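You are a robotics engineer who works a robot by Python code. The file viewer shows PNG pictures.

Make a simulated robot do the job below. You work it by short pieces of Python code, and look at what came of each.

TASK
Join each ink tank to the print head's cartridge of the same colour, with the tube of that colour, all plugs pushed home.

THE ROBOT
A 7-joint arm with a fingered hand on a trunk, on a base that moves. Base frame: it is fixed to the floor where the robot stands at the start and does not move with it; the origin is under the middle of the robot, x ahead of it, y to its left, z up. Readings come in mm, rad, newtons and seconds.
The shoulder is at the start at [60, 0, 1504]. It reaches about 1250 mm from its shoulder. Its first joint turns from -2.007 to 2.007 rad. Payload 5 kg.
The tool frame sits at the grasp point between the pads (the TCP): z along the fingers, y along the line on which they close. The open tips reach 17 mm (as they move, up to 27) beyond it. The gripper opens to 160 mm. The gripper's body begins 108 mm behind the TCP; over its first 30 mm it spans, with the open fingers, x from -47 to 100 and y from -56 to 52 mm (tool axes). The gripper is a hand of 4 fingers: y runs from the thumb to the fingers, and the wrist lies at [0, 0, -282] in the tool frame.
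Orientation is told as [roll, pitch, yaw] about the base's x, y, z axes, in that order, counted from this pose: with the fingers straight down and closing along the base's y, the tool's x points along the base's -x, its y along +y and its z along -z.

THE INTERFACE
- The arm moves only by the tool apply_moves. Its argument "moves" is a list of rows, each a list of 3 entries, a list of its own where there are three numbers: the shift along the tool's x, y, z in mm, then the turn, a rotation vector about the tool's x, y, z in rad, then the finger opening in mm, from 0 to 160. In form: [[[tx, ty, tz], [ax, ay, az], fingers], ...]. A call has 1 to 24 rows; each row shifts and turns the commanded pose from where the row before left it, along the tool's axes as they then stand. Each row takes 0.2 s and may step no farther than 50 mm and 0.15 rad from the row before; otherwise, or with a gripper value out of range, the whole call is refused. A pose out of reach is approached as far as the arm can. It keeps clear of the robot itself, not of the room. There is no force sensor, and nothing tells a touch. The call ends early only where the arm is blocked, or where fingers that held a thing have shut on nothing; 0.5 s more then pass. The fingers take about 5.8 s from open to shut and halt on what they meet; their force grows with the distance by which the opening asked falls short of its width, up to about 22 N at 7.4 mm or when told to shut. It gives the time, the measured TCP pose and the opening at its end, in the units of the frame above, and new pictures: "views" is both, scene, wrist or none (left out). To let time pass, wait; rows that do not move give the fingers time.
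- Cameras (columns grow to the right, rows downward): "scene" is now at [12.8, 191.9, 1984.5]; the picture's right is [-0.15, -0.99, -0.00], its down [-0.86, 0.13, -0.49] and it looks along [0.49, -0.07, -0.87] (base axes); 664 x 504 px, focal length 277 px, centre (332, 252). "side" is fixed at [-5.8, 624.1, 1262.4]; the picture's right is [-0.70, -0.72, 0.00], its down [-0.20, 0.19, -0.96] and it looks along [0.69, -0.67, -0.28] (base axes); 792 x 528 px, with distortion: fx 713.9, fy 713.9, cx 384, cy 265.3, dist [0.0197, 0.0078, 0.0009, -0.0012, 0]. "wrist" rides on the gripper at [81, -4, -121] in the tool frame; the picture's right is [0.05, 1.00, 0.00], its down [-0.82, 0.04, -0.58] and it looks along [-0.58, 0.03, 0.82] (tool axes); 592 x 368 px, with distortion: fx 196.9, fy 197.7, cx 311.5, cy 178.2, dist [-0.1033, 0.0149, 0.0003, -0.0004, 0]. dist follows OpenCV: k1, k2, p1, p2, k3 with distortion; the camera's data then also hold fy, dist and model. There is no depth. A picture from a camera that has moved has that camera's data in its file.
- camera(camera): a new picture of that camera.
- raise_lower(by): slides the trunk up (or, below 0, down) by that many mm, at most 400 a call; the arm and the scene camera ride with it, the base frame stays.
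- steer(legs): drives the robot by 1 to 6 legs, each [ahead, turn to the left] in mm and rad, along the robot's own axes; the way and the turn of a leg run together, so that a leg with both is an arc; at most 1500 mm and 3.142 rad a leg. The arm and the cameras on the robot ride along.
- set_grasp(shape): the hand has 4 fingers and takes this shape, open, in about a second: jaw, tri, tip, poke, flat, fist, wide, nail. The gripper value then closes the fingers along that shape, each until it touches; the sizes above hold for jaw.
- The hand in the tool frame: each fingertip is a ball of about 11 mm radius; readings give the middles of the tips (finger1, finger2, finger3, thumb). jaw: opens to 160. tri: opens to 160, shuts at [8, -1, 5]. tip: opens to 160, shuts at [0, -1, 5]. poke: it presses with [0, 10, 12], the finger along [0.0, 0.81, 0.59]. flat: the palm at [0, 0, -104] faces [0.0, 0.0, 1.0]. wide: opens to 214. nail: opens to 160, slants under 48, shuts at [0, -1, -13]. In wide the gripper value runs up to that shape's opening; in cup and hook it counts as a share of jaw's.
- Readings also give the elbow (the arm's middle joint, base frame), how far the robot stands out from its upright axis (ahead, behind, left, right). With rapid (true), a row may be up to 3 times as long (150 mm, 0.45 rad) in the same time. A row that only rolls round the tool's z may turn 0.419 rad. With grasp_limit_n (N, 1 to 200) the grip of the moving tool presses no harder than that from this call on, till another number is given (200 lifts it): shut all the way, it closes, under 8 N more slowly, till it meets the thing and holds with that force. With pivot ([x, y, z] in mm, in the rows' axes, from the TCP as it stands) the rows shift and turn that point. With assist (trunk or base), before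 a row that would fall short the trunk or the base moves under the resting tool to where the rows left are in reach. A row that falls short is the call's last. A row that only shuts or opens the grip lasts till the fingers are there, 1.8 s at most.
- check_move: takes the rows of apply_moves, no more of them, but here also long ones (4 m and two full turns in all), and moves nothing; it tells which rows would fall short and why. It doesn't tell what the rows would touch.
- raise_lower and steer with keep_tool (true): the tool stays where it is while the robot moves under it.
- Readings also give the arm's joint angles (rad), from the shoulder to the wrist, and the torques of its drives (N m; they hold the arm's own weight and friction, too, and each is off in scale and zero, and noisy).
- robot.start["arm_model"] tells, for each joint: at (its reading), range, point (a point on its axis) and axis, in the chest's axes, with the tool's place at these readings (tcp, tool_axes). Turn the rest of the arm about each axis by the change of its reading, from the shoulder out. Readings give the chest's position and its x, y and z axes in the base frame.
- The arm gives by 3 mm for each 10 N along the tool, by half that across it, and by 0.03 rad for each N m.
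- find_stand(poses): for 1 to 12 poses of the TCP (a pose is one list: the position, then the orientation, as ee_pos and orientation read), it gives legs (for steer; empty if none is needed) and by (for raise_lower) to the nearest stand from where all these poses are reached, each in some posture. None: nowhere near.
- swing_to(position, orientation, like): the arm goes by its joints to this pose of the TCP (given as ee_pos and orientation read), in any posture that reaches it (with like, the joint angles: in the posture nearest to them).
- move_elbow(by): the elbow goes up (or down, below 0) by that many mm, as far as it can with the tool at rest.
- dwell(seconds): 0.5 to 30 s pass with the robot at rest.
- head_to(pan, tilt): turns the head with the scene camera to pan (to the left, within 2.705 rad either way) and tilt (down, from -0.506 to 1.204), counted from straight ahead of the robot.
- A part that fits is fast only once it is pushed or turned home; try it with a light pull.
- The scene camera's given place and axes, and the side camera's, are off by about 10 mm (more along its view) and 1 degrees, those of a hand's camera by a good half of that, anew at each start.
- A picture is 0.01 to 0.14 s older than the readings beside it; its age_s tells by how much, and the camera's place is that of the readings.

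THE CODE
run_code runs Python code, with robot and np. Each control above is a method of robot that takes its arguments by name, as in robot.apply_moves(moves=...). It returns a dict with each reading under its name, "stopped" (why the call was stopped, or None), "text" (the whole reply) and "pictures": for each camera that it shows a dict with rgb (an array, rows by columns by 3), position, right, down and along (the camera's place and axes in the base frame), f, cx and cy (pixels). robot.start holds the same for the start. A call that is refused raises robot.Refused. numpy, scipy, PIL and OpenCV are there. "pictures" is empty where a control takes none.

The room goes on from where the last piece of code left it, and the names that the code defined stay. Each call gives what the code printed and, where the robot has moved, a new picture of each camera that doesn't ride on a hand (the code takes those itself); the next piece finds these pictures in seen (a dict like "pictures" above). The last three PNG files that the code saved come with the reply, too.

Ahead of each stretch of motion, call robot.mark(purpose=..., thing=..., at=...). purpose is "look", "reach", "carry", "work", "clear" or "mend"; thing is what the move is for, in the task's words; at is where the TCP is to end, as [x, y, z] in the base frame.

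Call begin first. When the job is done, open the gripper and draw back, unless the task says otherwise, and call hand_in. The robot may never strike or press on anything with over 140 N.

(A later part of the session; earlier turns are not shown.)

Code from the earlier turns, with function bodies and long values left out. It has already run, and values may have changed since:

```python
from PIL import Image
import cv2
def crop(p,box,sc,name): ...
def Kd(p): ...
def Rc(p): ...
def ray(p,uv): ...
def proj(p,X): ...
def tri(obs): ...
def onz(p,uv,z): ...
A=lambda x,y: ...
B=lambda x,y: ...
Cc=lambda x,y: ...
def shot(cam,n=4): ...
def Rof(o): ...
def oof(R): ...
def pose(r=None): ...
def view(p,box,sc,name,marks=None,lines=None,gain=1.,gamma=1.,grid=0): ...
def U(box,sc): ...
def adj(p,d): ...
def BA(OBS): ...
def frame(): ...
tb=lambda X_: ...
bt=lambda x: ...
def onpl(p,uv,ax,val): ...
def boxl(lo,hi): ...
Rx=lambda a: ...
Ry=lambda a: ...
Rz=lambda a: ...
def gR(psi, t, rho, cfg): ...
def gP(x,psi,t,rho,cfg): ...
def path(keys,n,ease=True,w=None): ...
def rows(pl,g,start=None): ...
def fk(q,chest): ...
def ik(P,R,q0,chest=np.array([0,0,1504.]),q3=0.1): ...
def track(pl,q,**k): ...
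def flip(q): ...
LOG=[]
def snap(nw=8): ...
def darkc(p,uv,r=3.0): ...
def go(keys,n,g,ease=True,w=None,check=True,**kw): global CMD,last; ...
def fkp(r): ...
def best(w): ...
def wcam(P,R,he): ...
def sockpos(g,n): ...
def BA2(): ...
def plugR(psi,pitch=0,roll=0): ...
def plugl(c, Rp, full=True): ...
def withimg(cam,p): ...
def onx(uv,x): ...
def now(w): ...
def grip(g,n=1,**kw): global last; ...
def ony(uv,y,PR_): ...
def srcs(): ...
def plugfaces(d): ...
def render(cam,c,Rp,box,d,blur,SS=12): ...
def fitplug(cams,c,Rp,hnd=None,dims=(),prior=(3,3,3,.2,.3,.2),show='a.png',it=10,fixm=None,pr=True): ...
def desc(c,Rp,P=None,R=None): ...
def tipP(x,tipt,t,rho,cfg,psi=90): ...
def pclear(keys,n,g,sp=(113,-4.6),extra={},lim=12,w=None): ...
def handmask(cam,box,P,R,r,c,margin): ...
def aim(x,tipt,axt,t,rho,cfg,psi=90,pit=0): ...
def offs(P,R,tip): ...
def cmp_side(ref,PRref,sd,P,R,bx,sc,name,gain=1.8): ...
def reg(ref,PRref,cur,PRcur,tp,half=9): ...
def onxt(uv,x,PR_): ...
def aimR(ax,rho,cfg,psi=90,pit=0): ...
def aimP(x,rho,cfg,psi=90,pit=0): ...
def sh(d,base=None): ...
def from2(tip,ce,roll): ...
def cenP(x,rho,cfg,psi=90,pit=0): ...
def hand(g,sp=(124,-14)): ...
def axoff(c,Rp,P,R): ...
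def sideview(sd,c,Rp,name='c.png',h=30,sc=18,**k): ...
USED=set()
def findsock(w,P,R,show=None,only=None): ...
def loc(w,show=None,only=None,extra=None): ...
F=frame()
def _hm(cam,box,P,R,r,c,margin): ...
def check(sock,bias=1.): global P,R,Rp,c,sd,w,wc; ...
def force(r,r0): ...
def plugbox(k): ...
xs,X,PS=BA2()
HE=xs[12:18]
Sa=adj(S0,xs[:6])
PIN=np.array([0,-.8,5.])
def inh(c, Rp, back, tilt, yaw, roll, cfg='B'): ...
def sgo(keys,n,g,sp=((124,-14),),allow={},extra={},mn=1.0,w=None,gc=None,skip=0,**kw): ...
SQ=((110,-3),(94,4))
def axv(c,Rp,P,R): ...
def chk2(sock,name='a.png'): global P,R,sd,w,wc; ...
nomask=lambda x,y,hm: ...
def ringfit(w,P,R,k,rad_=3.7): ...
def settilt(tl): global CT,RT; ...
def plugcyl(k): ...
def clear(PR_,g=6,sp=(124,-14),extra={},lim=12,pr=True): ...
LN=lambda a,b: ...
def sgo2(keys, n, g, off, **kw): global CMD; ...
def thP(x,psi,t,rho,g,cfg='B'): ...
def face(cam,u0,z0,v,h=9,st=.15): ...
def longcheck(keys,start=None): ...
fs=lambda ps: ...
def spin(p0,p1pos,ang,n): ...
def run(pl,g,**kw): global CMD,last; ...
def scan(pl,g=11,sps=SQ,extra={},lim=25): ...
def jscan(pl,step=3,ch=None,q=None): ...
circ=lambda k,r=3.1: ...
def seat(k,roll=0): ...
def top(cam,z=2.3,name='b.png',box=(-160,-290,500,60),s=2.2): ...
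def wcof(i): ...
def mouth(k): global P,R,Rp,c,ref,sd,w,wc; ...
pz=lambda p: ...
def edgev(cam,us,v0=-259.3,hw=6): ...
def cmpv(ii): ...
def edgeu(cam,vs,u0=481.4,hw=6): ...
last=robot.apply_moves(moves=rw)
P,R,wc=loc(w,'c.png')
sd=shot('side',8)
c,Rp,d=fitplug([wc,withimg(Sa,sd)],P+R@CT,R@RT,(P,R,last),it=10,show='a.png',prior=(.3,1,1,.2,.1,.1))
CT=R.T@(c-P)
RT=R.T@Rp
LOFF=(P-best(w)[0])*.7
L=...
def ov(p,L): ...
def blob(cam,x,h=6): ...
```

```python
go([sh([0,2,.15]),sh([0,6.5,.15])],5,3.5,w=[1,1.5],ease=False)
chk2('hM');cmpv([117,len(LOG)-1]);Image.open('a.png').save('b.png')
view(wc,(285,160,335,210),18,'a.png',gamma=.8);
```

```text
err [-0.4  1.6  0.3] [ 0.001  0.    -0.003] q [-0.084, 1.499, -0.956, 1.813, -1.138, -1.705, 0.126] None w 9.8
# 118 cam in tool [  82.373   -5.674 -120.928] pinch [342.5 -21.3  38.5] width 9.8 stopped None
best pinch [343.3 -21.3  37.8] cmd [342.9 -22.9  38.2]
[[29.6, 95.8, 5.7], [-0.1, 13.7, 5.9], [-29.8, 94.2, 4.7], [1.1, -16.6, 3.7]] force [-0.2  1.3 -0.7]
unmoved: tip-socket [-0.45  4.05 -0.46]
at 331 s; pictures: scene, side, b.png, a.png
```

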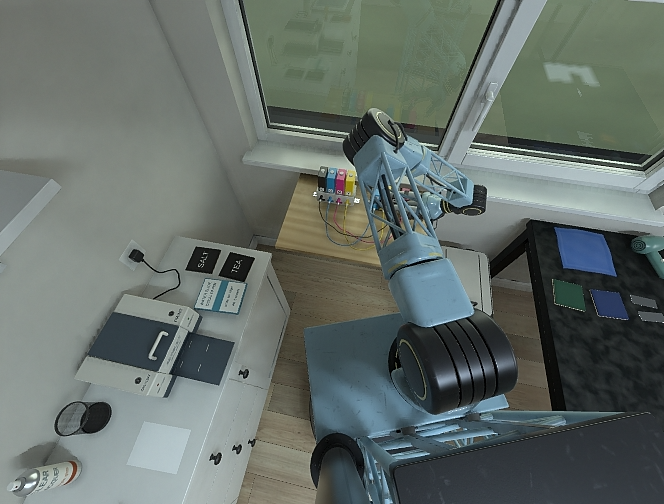

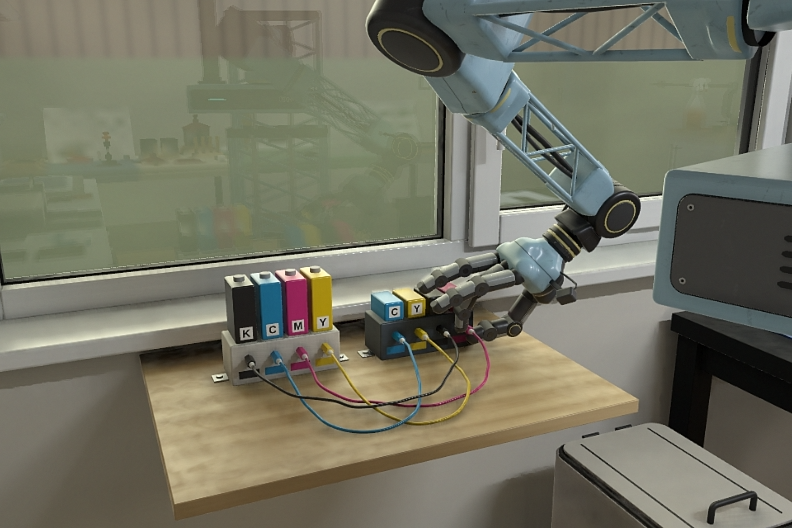

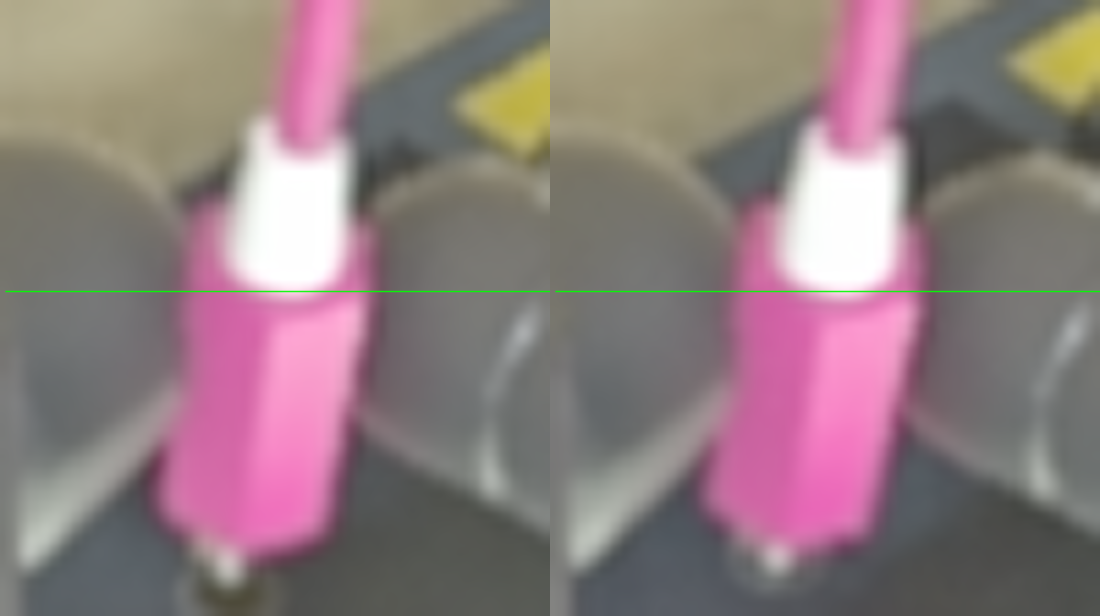

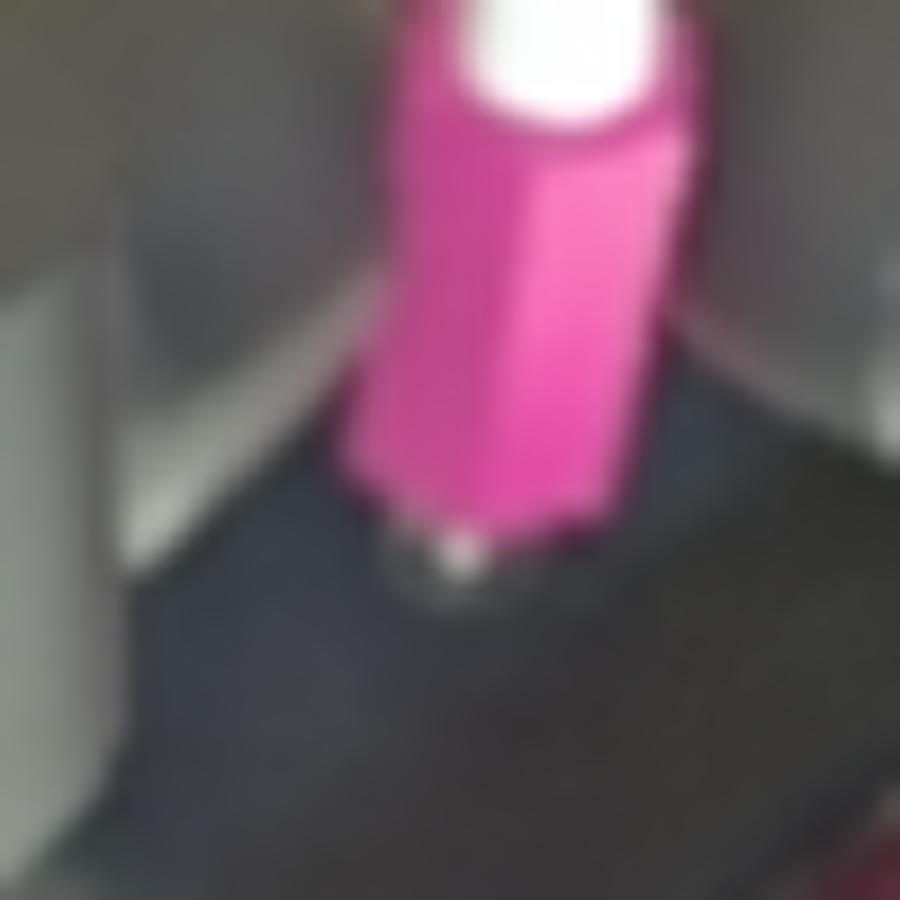

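```python
clear(sh([0,6.2,0],(P,R)),5.8,SQ[1])
go([sh([0,11,0])],6,0,ease=False)
chk2('hM');view(wc,(285,160,335,210),18,'b.png',gamma=.8);
```

```text
{'f2-headbase': 5.0, 'th-headbase': 1.1, 'f2-carts': 11.1, 'f3-carts': 6.0, 'f2-plughK': 10.4}
err [-1.  -0.3 -1.3] [ 0.002  0.002 -0.004] q [-0.077, 1.499, -0.955, 1.787, -1.141, -1.695, 0.143] None w 9.4
# 119 cam in tool [  81.989   -4.532 -121.438] pinch [341.9 -12.2  36.9] width 9.4 stopped None
best pinch [342.7 -12.   37. ] cmd [342.9 -11.9  38.2]
[[29.6, 95.8, 5.7], [0.4, 12.6, 4.5], [-29.8, 94.2, 4.7], [0.4, -15.6, 3.5]] force [ 0.5 10.2  2.1]
unmoved: tip-socket [-1.01 13.29 -1.28]
at 332 s; pictures: scene, side, a.png, b.png
```

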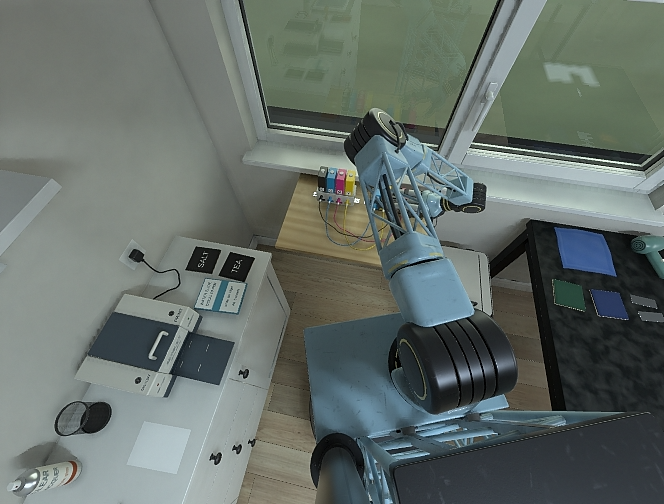

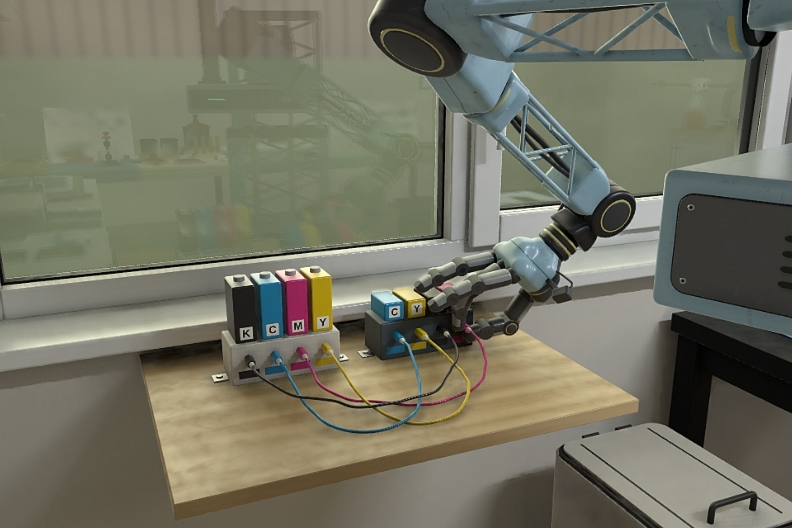

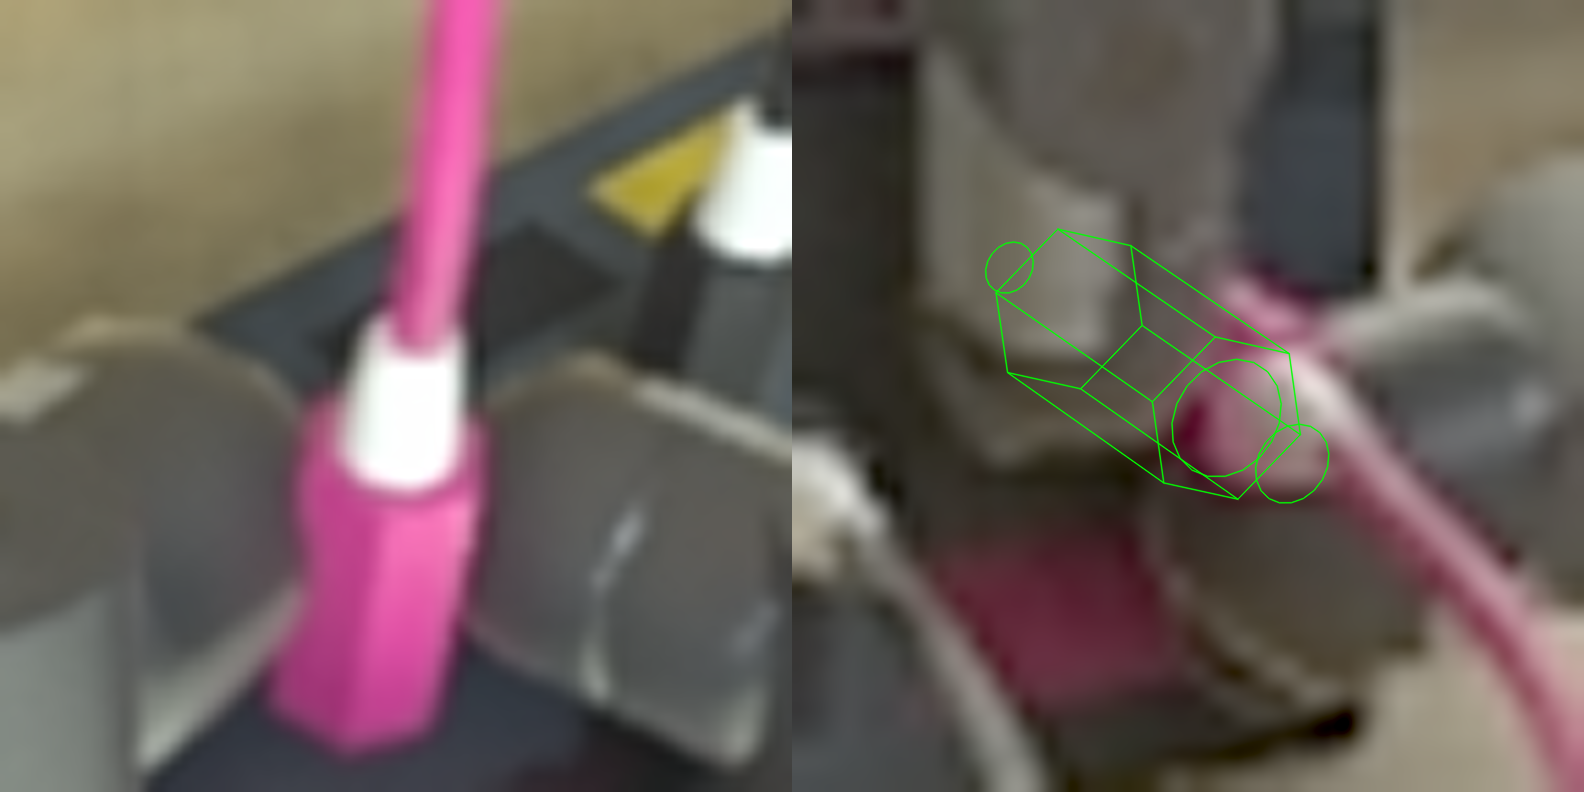

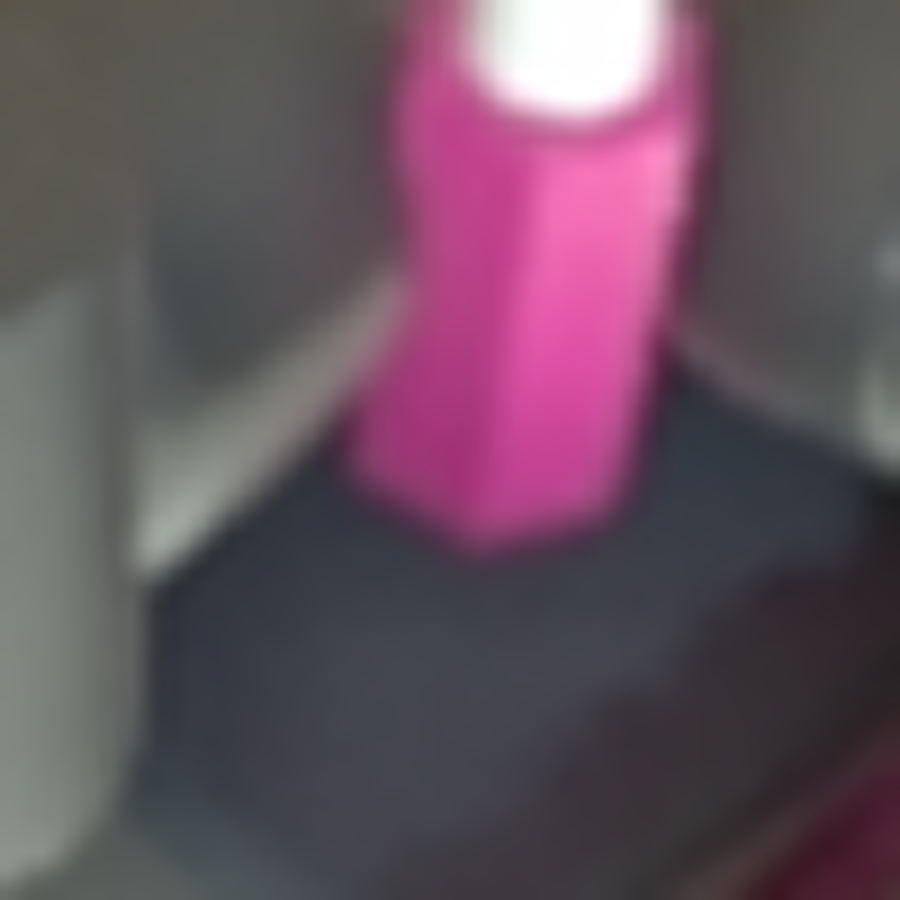

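```python
sd=shot('side',8)
view(withimg(Sa,sd),(390,315,510,360),13,'b.png',gamma=.6,lines=ov(Sa,sum([plugl(*seat(k,0))[9:] for k in('hC','hY','hK','hM')],[])))
def relcheck():
    obs={k:blob(wc,X[k]-28*F[:,1],10)[0] for k in('hC','hY','hK')};obs['hM']=blob(wc,P+R@(CT-16.2*RT[:,0]),12)[0]
    K_,d_=Kd(wc);un=cv2.undistortPoints(np.array(list(obs.values()))[:,None].astype(float),K_,d_)[:,0]
    # the four cones must lie on one line; offset of each from the line through the outer ones, in mm along v
    o=wc['position'];rays=[Rc(wc)@np.r_[x,1] for x in un];out=[]
    for k,r_ in zip(obs,rays):
        r_=r_@F;x=tb(o)+r_*(41.5-tb(o)[2])/r_[2];out.append((k,x[:2].round(1).tolist()))
    print(out)
relcheck()
view(wc,(270,105,410,215),9,'a.png',gamma=.7);
```

```text
[('hC', [231.5, -26.5]), ('hY', [271.9, -26.9]), ('hK', [309.2, -27.5]), ('hM', [345.8, -25.7])]
at 332 s; pictures: b.png, a.png
```

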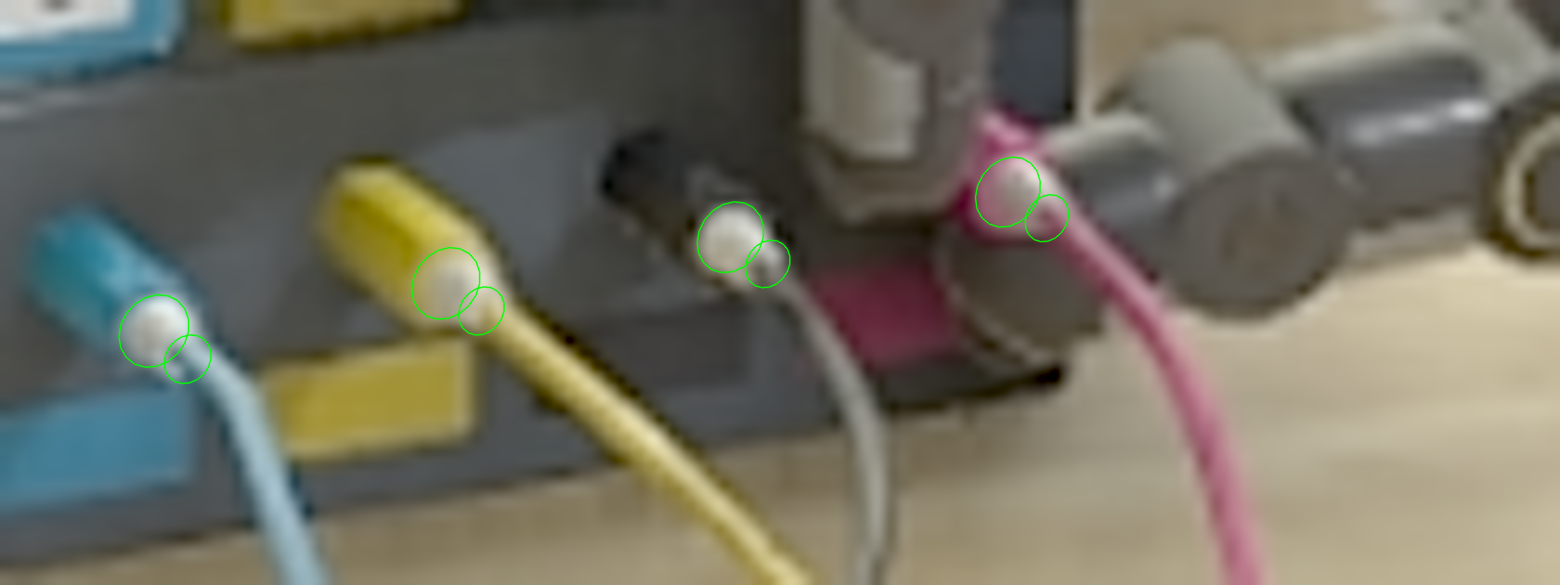

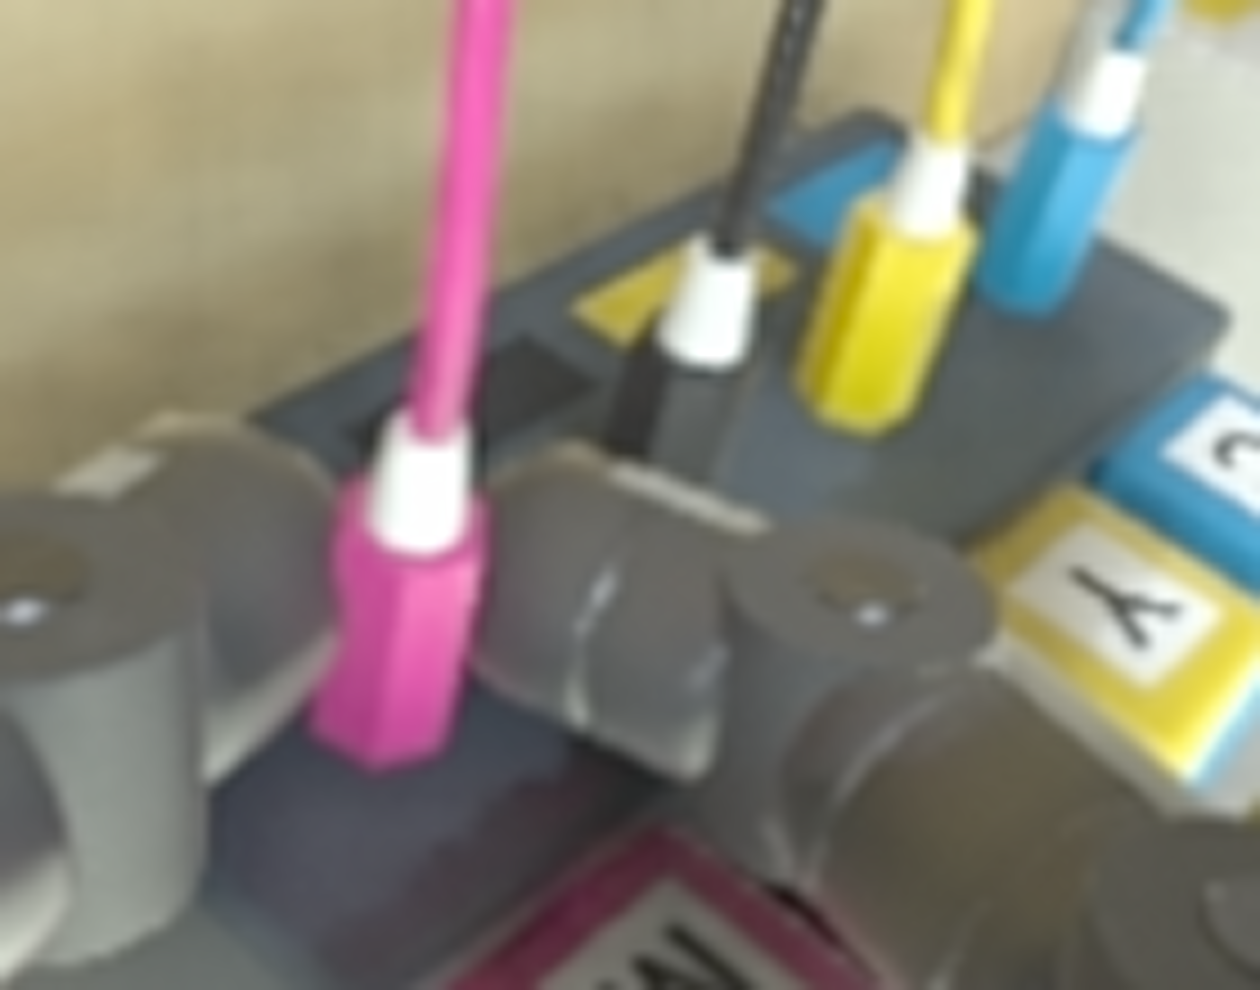

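```python
go([sh([0,-7,-.4])],4,0,ease=False)
chk2('hM');relcheck();view(wc,(270,105,410,215),9,'a.png',gamma=.7);
```

```text
err [-0.4  5.4  0.8] [-0.    -0.002 -0.004] q [-0.079, 1.496, -0.953, 1.798, -1.138, -1.696, 0.134] None w 9.4
# 120 cam in tool [  82.545   -4.549 -120.669] pinch [342.5 -13.5  38.6] width 9.4 stopped None
best pinch [343.2 -13.7  37.9] cmd [342.9 -18.9  37.8]
[[29.6, 95.8, 5.7], [0.4, 12.6, 4.5], [-29.8, 94.2, 4.7], [0.4, -15.6, 3.5]] force [-1.2 -7.9  1.2]
unmoved: tip-socket [-0.51 11.59 -0.25]
[('hC', [229.8, -26.3]), ('hY', [271.1, -26.9]), ('hK', [308.5, -27.4]), ('hM', [345.2, -25.0])]
at 334 s; pictures: scene, side, a.png
```

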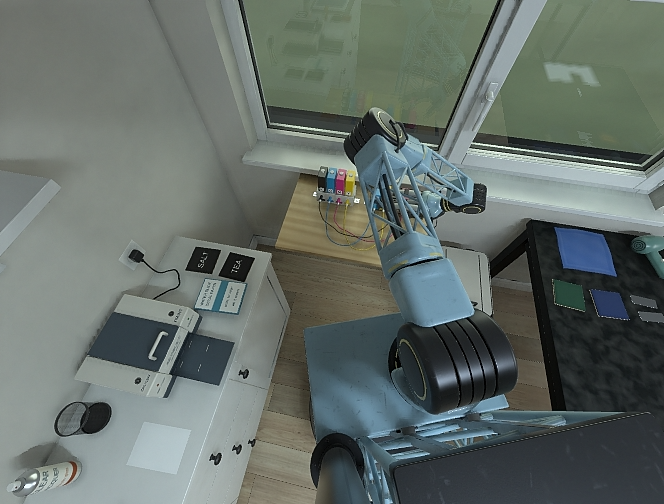

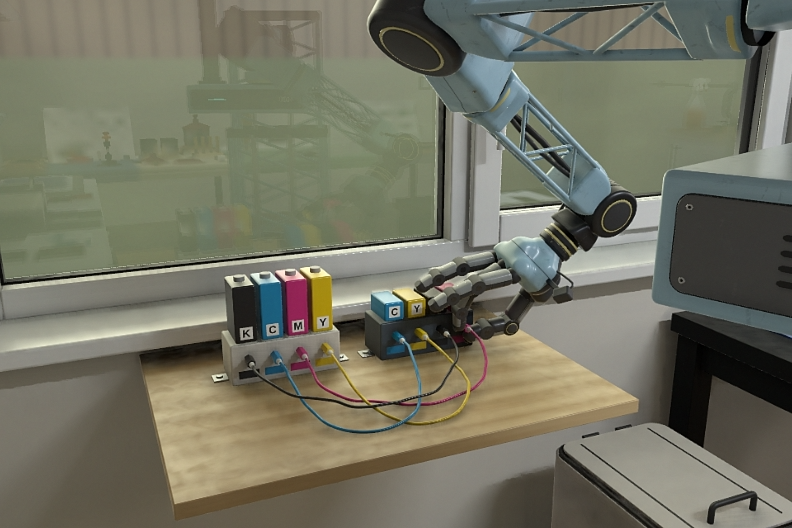

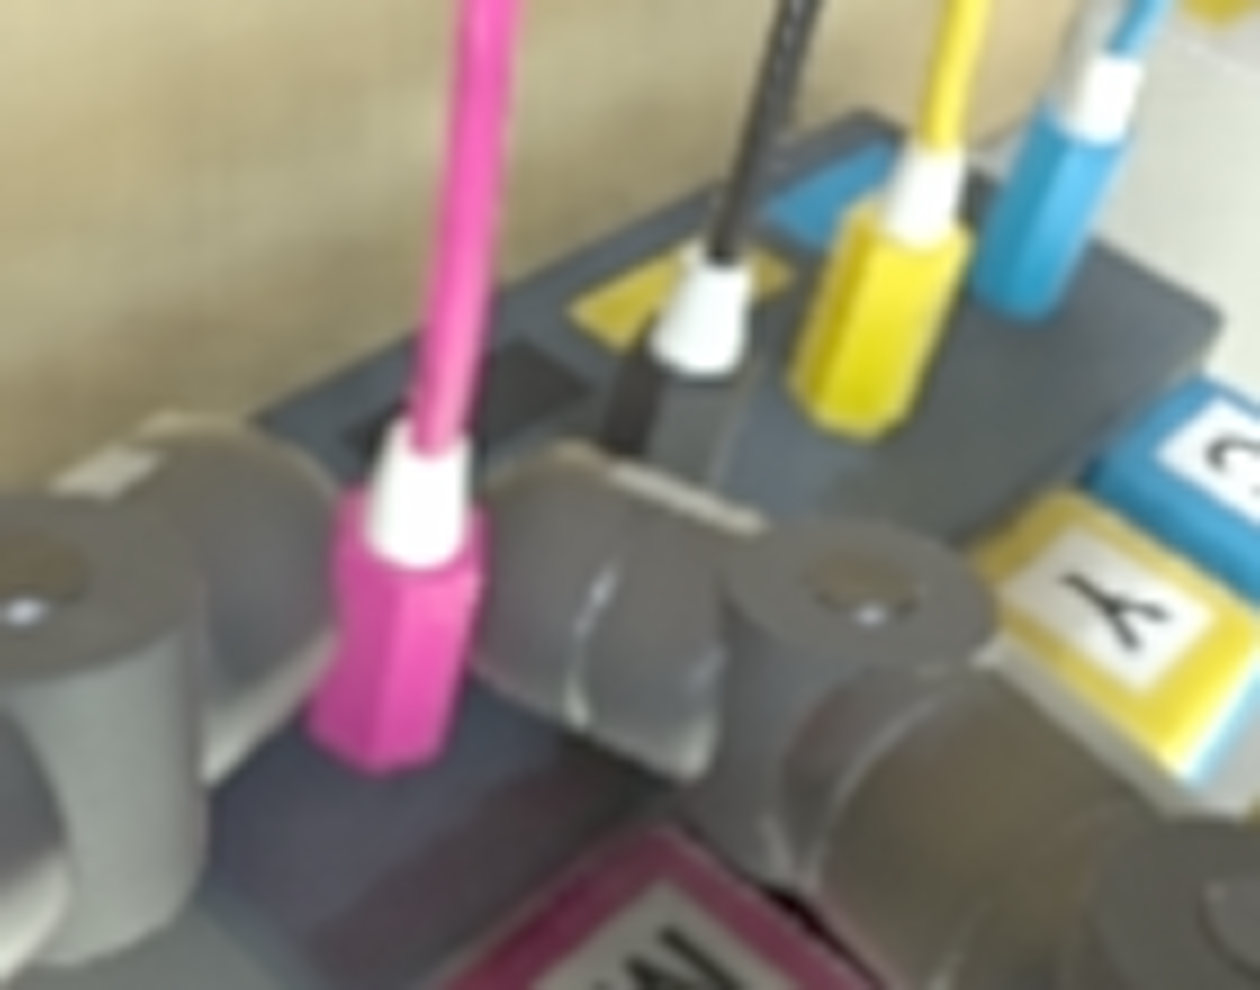

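```python
USED.add('hM');plugcyl('hM')
rel=sh([0,2.8,-.3]);up=(rel[0]-45*rel[1][:,2]+F@[0,-7,0],rel[1]);end=(up[0]+F@[25,-55,110],up[1])
robot.mark(purpose='clear',thing='magenta tube, plug in the print head',at=end[0].tolist())
go([rel],3,20,ease=False);print(last['fingertips'])
w,sd=snap(4);P,R,wc=now(w);view(wc,(270,105,410,215),7,'c.png',gamma=.7)
assert last['gripper_width']>14
sgo([up,end],12,[20]*4+[40]*8,mn=1,w=[1,1.5])
w,sd=snap(10);P,R,wc=now(w);sd=shot('side',8);print(tb(np.array(last['elbow'])))
view(withimg(Sa,sd),(215,260,515,440),5,'b.png',gamma=.7)
view(wc,(0,0,592,368),2.6,'a.png',gamma=.8);
```

```text
err [0.1 1.5 0.1] [ 0.002 -0.001 -0.005] q [-0.077, 1.497, -0.953, 1.796, -1.14, -1.696, 0.134] None w 19.1
[[29.6, 123.6, -15.1], [-0.3, 20.2, 5.7], [-29.8, 121.4, -11.9], [-1.1, -22.9, 3.6]]
# 121 cam in tool [  82.154   -5.467 -121.242] pinch [343.  -14.6  37.6] width 19.1 stopped None
best pinch [343.5 -14.9  37.2] cmd [342.9 -16.1  37.5]
{'f2-headbase': (6.8, 0), 'th-headbase': (2.1, 0), 'f2-plughK': (9.3, 0), 'f2-plughM': (1.3, 0), 'th-plughM': (4.8, 0)}
err [-0.4  1.9  0.6] [ 0.004 -0.002 -0.004] q [-0.012, 1.206, -1.018, 2.033, -1.445, -1.71, 0.005] None w 39.2
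# 122 cam in tool [  81.277   -4.944 -120.49 ] pinch [399.2 -85.2 178.9] width 39.2 stopped None
best pinch [400.  -84.6 178.4] cmd [399.5 -87.1 178.3]
[ 229.721 -208.799  648.383]
at 338 s; pictures: scene, side, c.png, b.png, a.png
```

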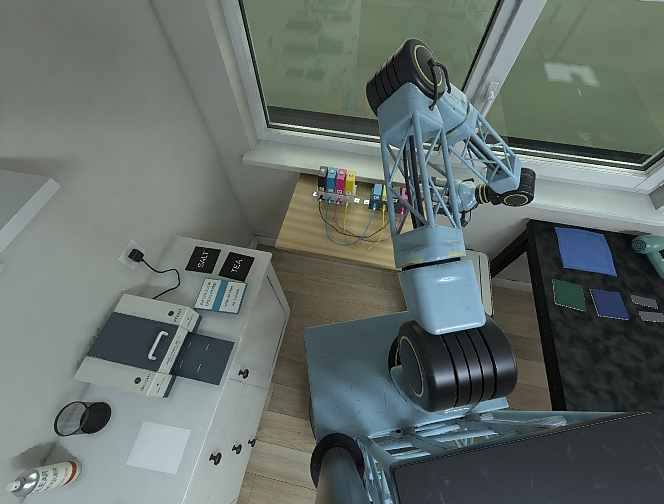

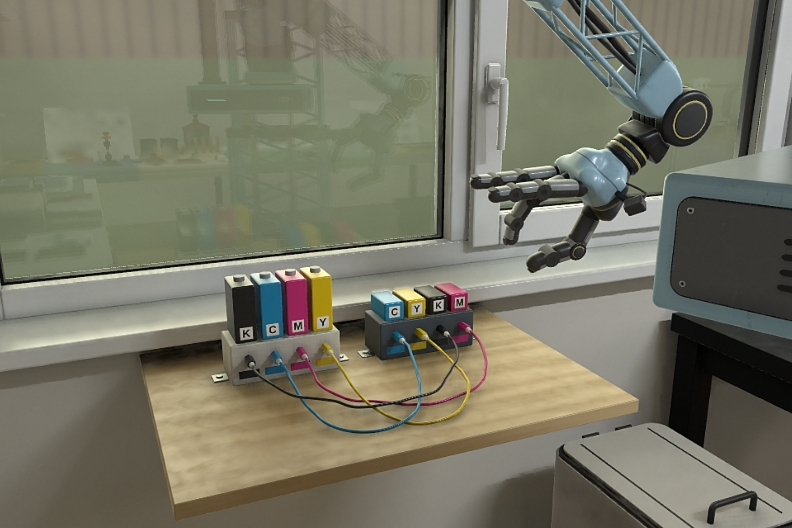

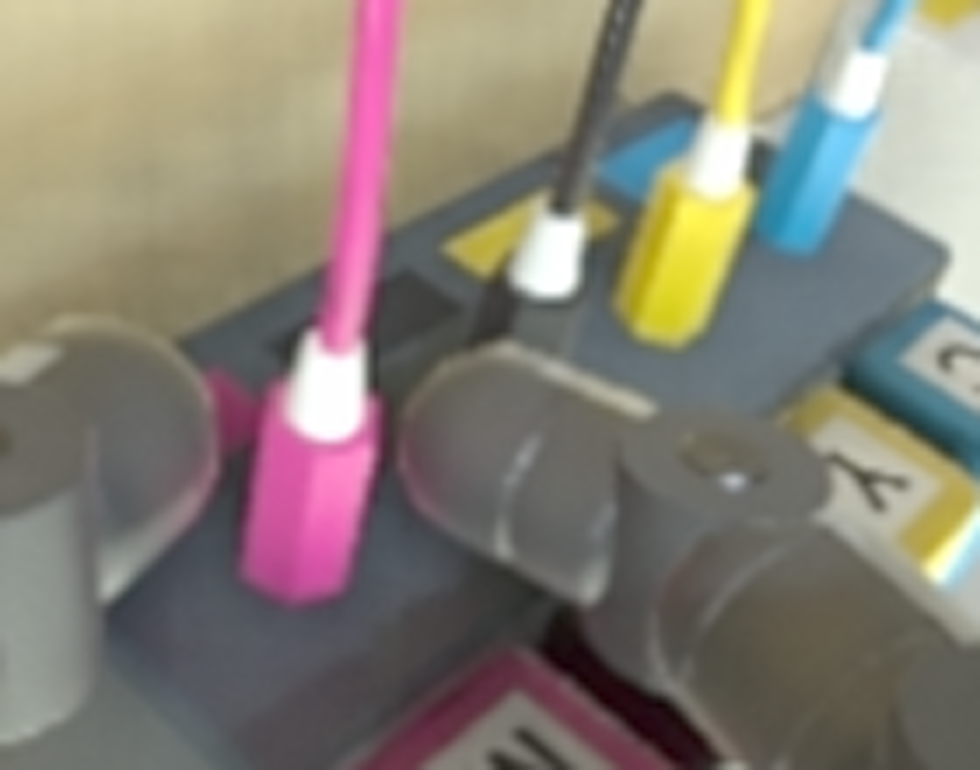

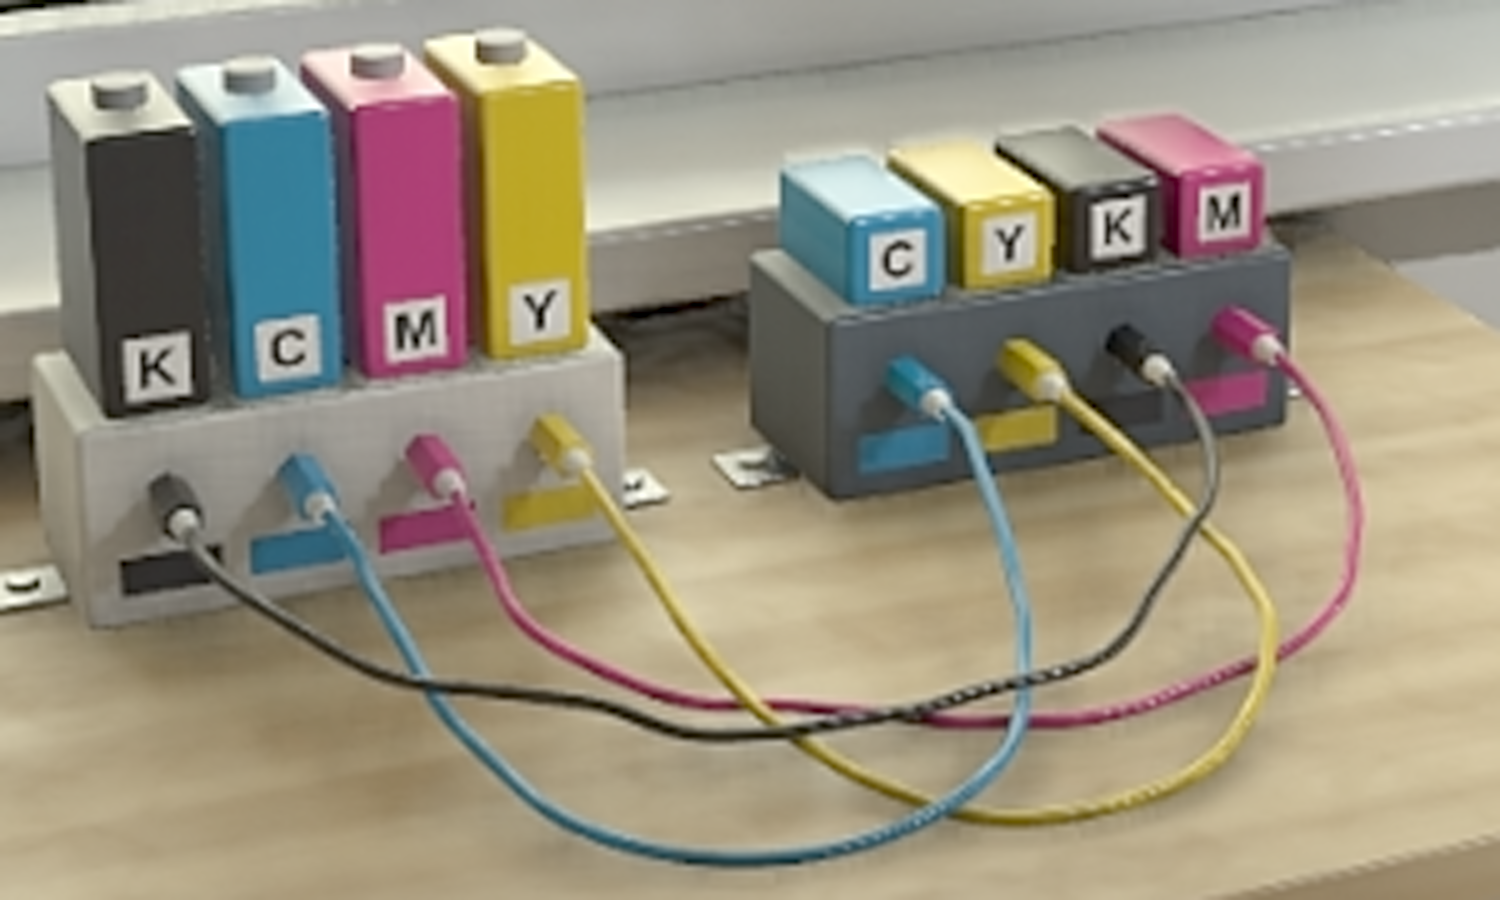

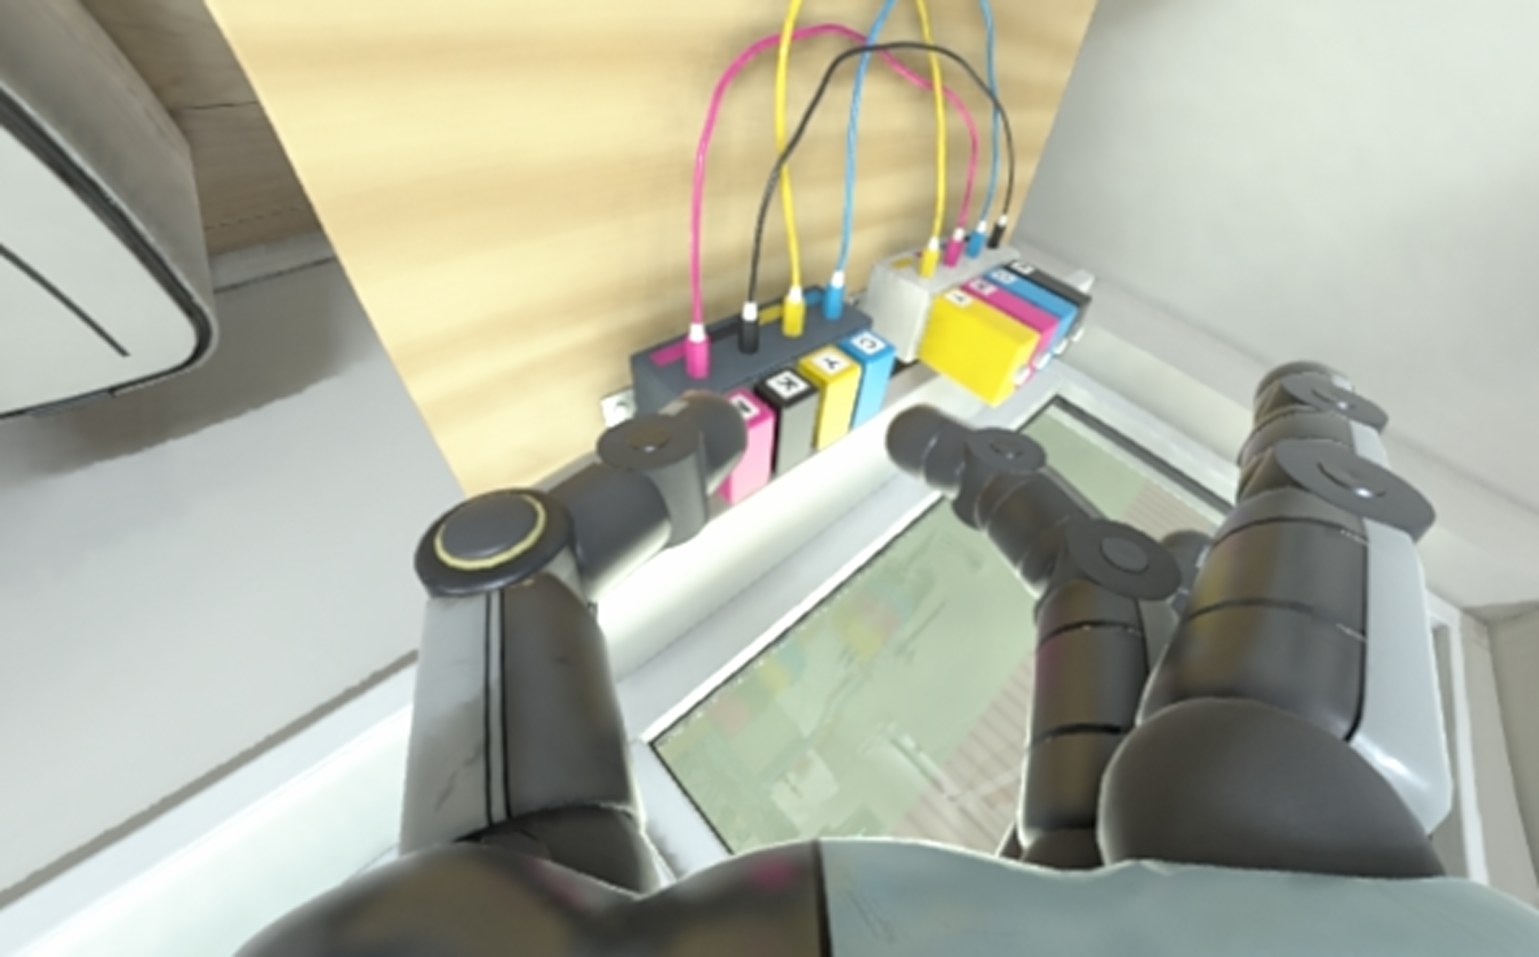

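```python
S_=withimg(Sa,sd);L=[]
for k in('tK','tC','tM','tY','hC','hY','hK','hM'):
    o=[]
    for cams in([S_],[wc]):
        c_,R_,_=fitplug(cams,*seat(k,20),None,it=8,show=None,prior=(4,.02,.02,.5,.02,.02),pr=False);o.append(round(float(tb(c_+11.8*R_[:,0])[1]-tb(X[k])[1]),2))
    print(k,'front face minus socket face (side, wrist):',o);L+=plugl(*seat(k,20))[:2]+plugl(*seat(k,20))[10:]
view(wc,(250,70,400,160),10,'a.png',gamma=.8,lines=ov(wc,L))
Image.fromarray(np.hstack([robot.start['pictures']['side']['rgb'],sd['rgb']])).save('b.png')
```

```text
tK front face minus socket face (side, wrist): [1.24, 0.24]
tC front face minus socket face (side, wrist): [-0.59, 0.13]
tM front face minus socket face (side, wrist): [-0.07, 0.36]
tY front face minus socket face (side, wrist): [-1.73, 0.33]
hC front face minus socket face (side, wrist): [0.01, 0.64]
hY front face minus socket face (side, wrist): [-0.23, 0.44]
hK front face minus socket face (side, wrist): [-0.34, 0.27]
hM front face minus socket face (side, wrist): [-0.84, 1.38]
at 338 s; pictures: a.png, b.png
```

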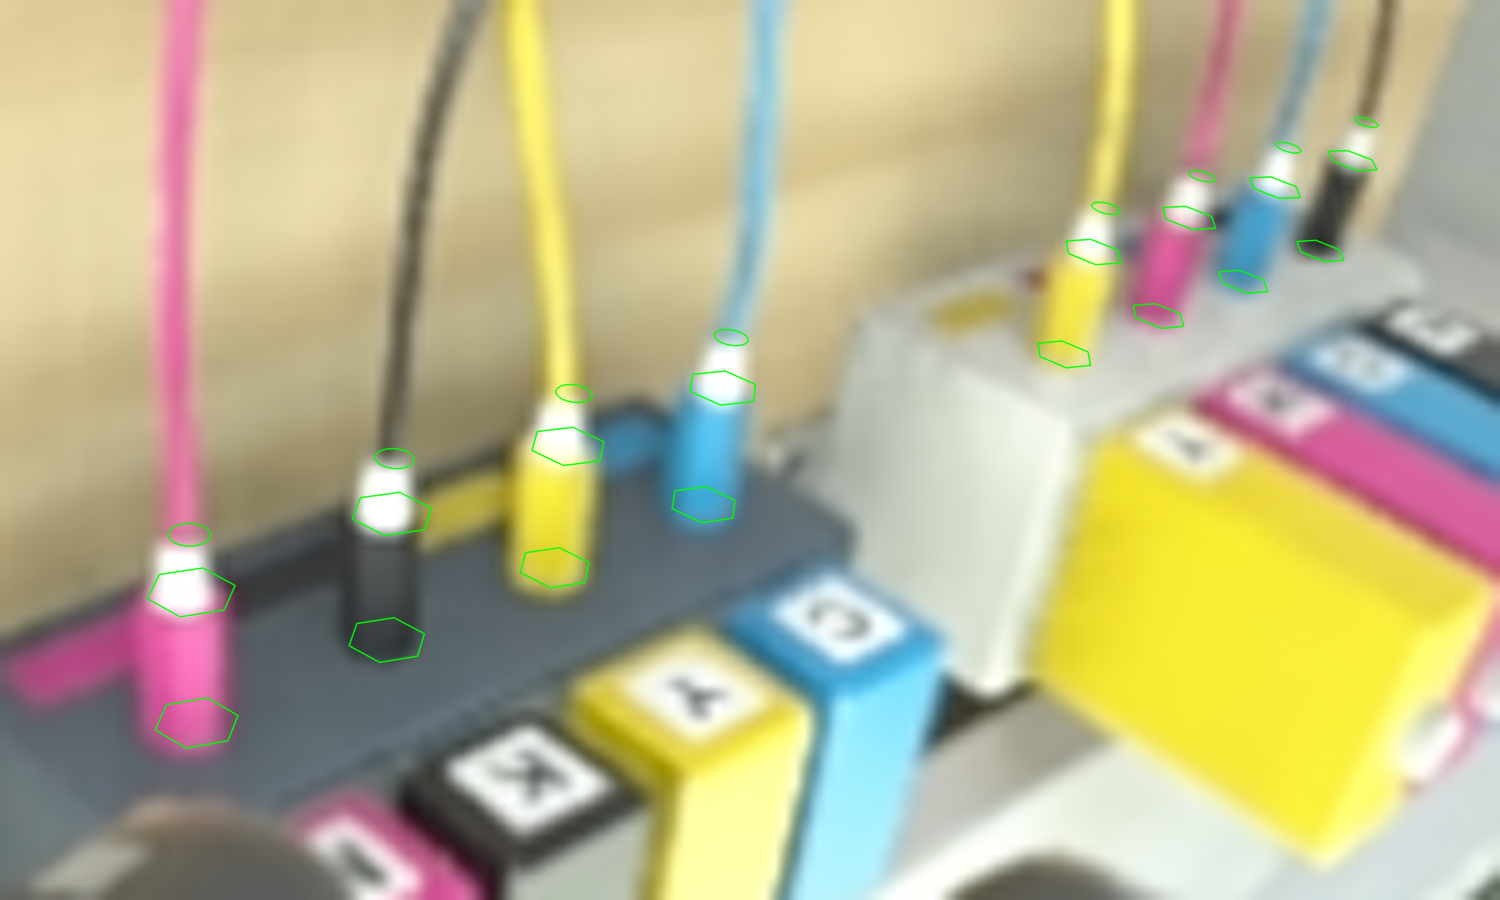

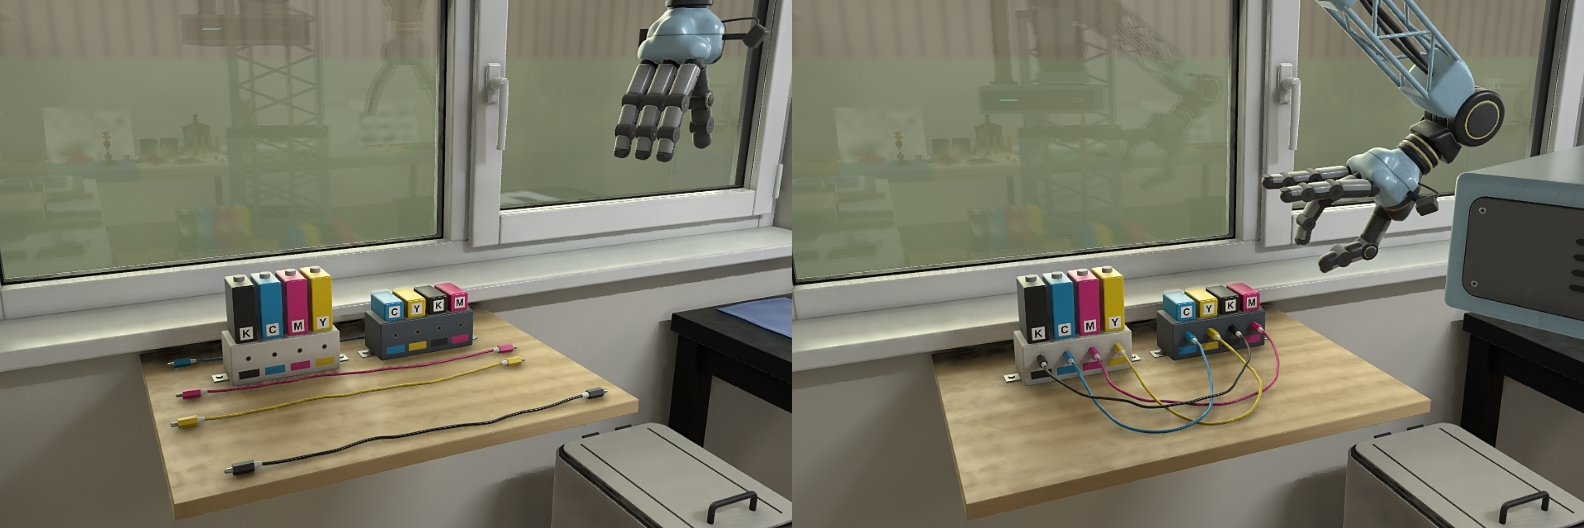

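Request:
hand_in()

```text
Handed in.
```

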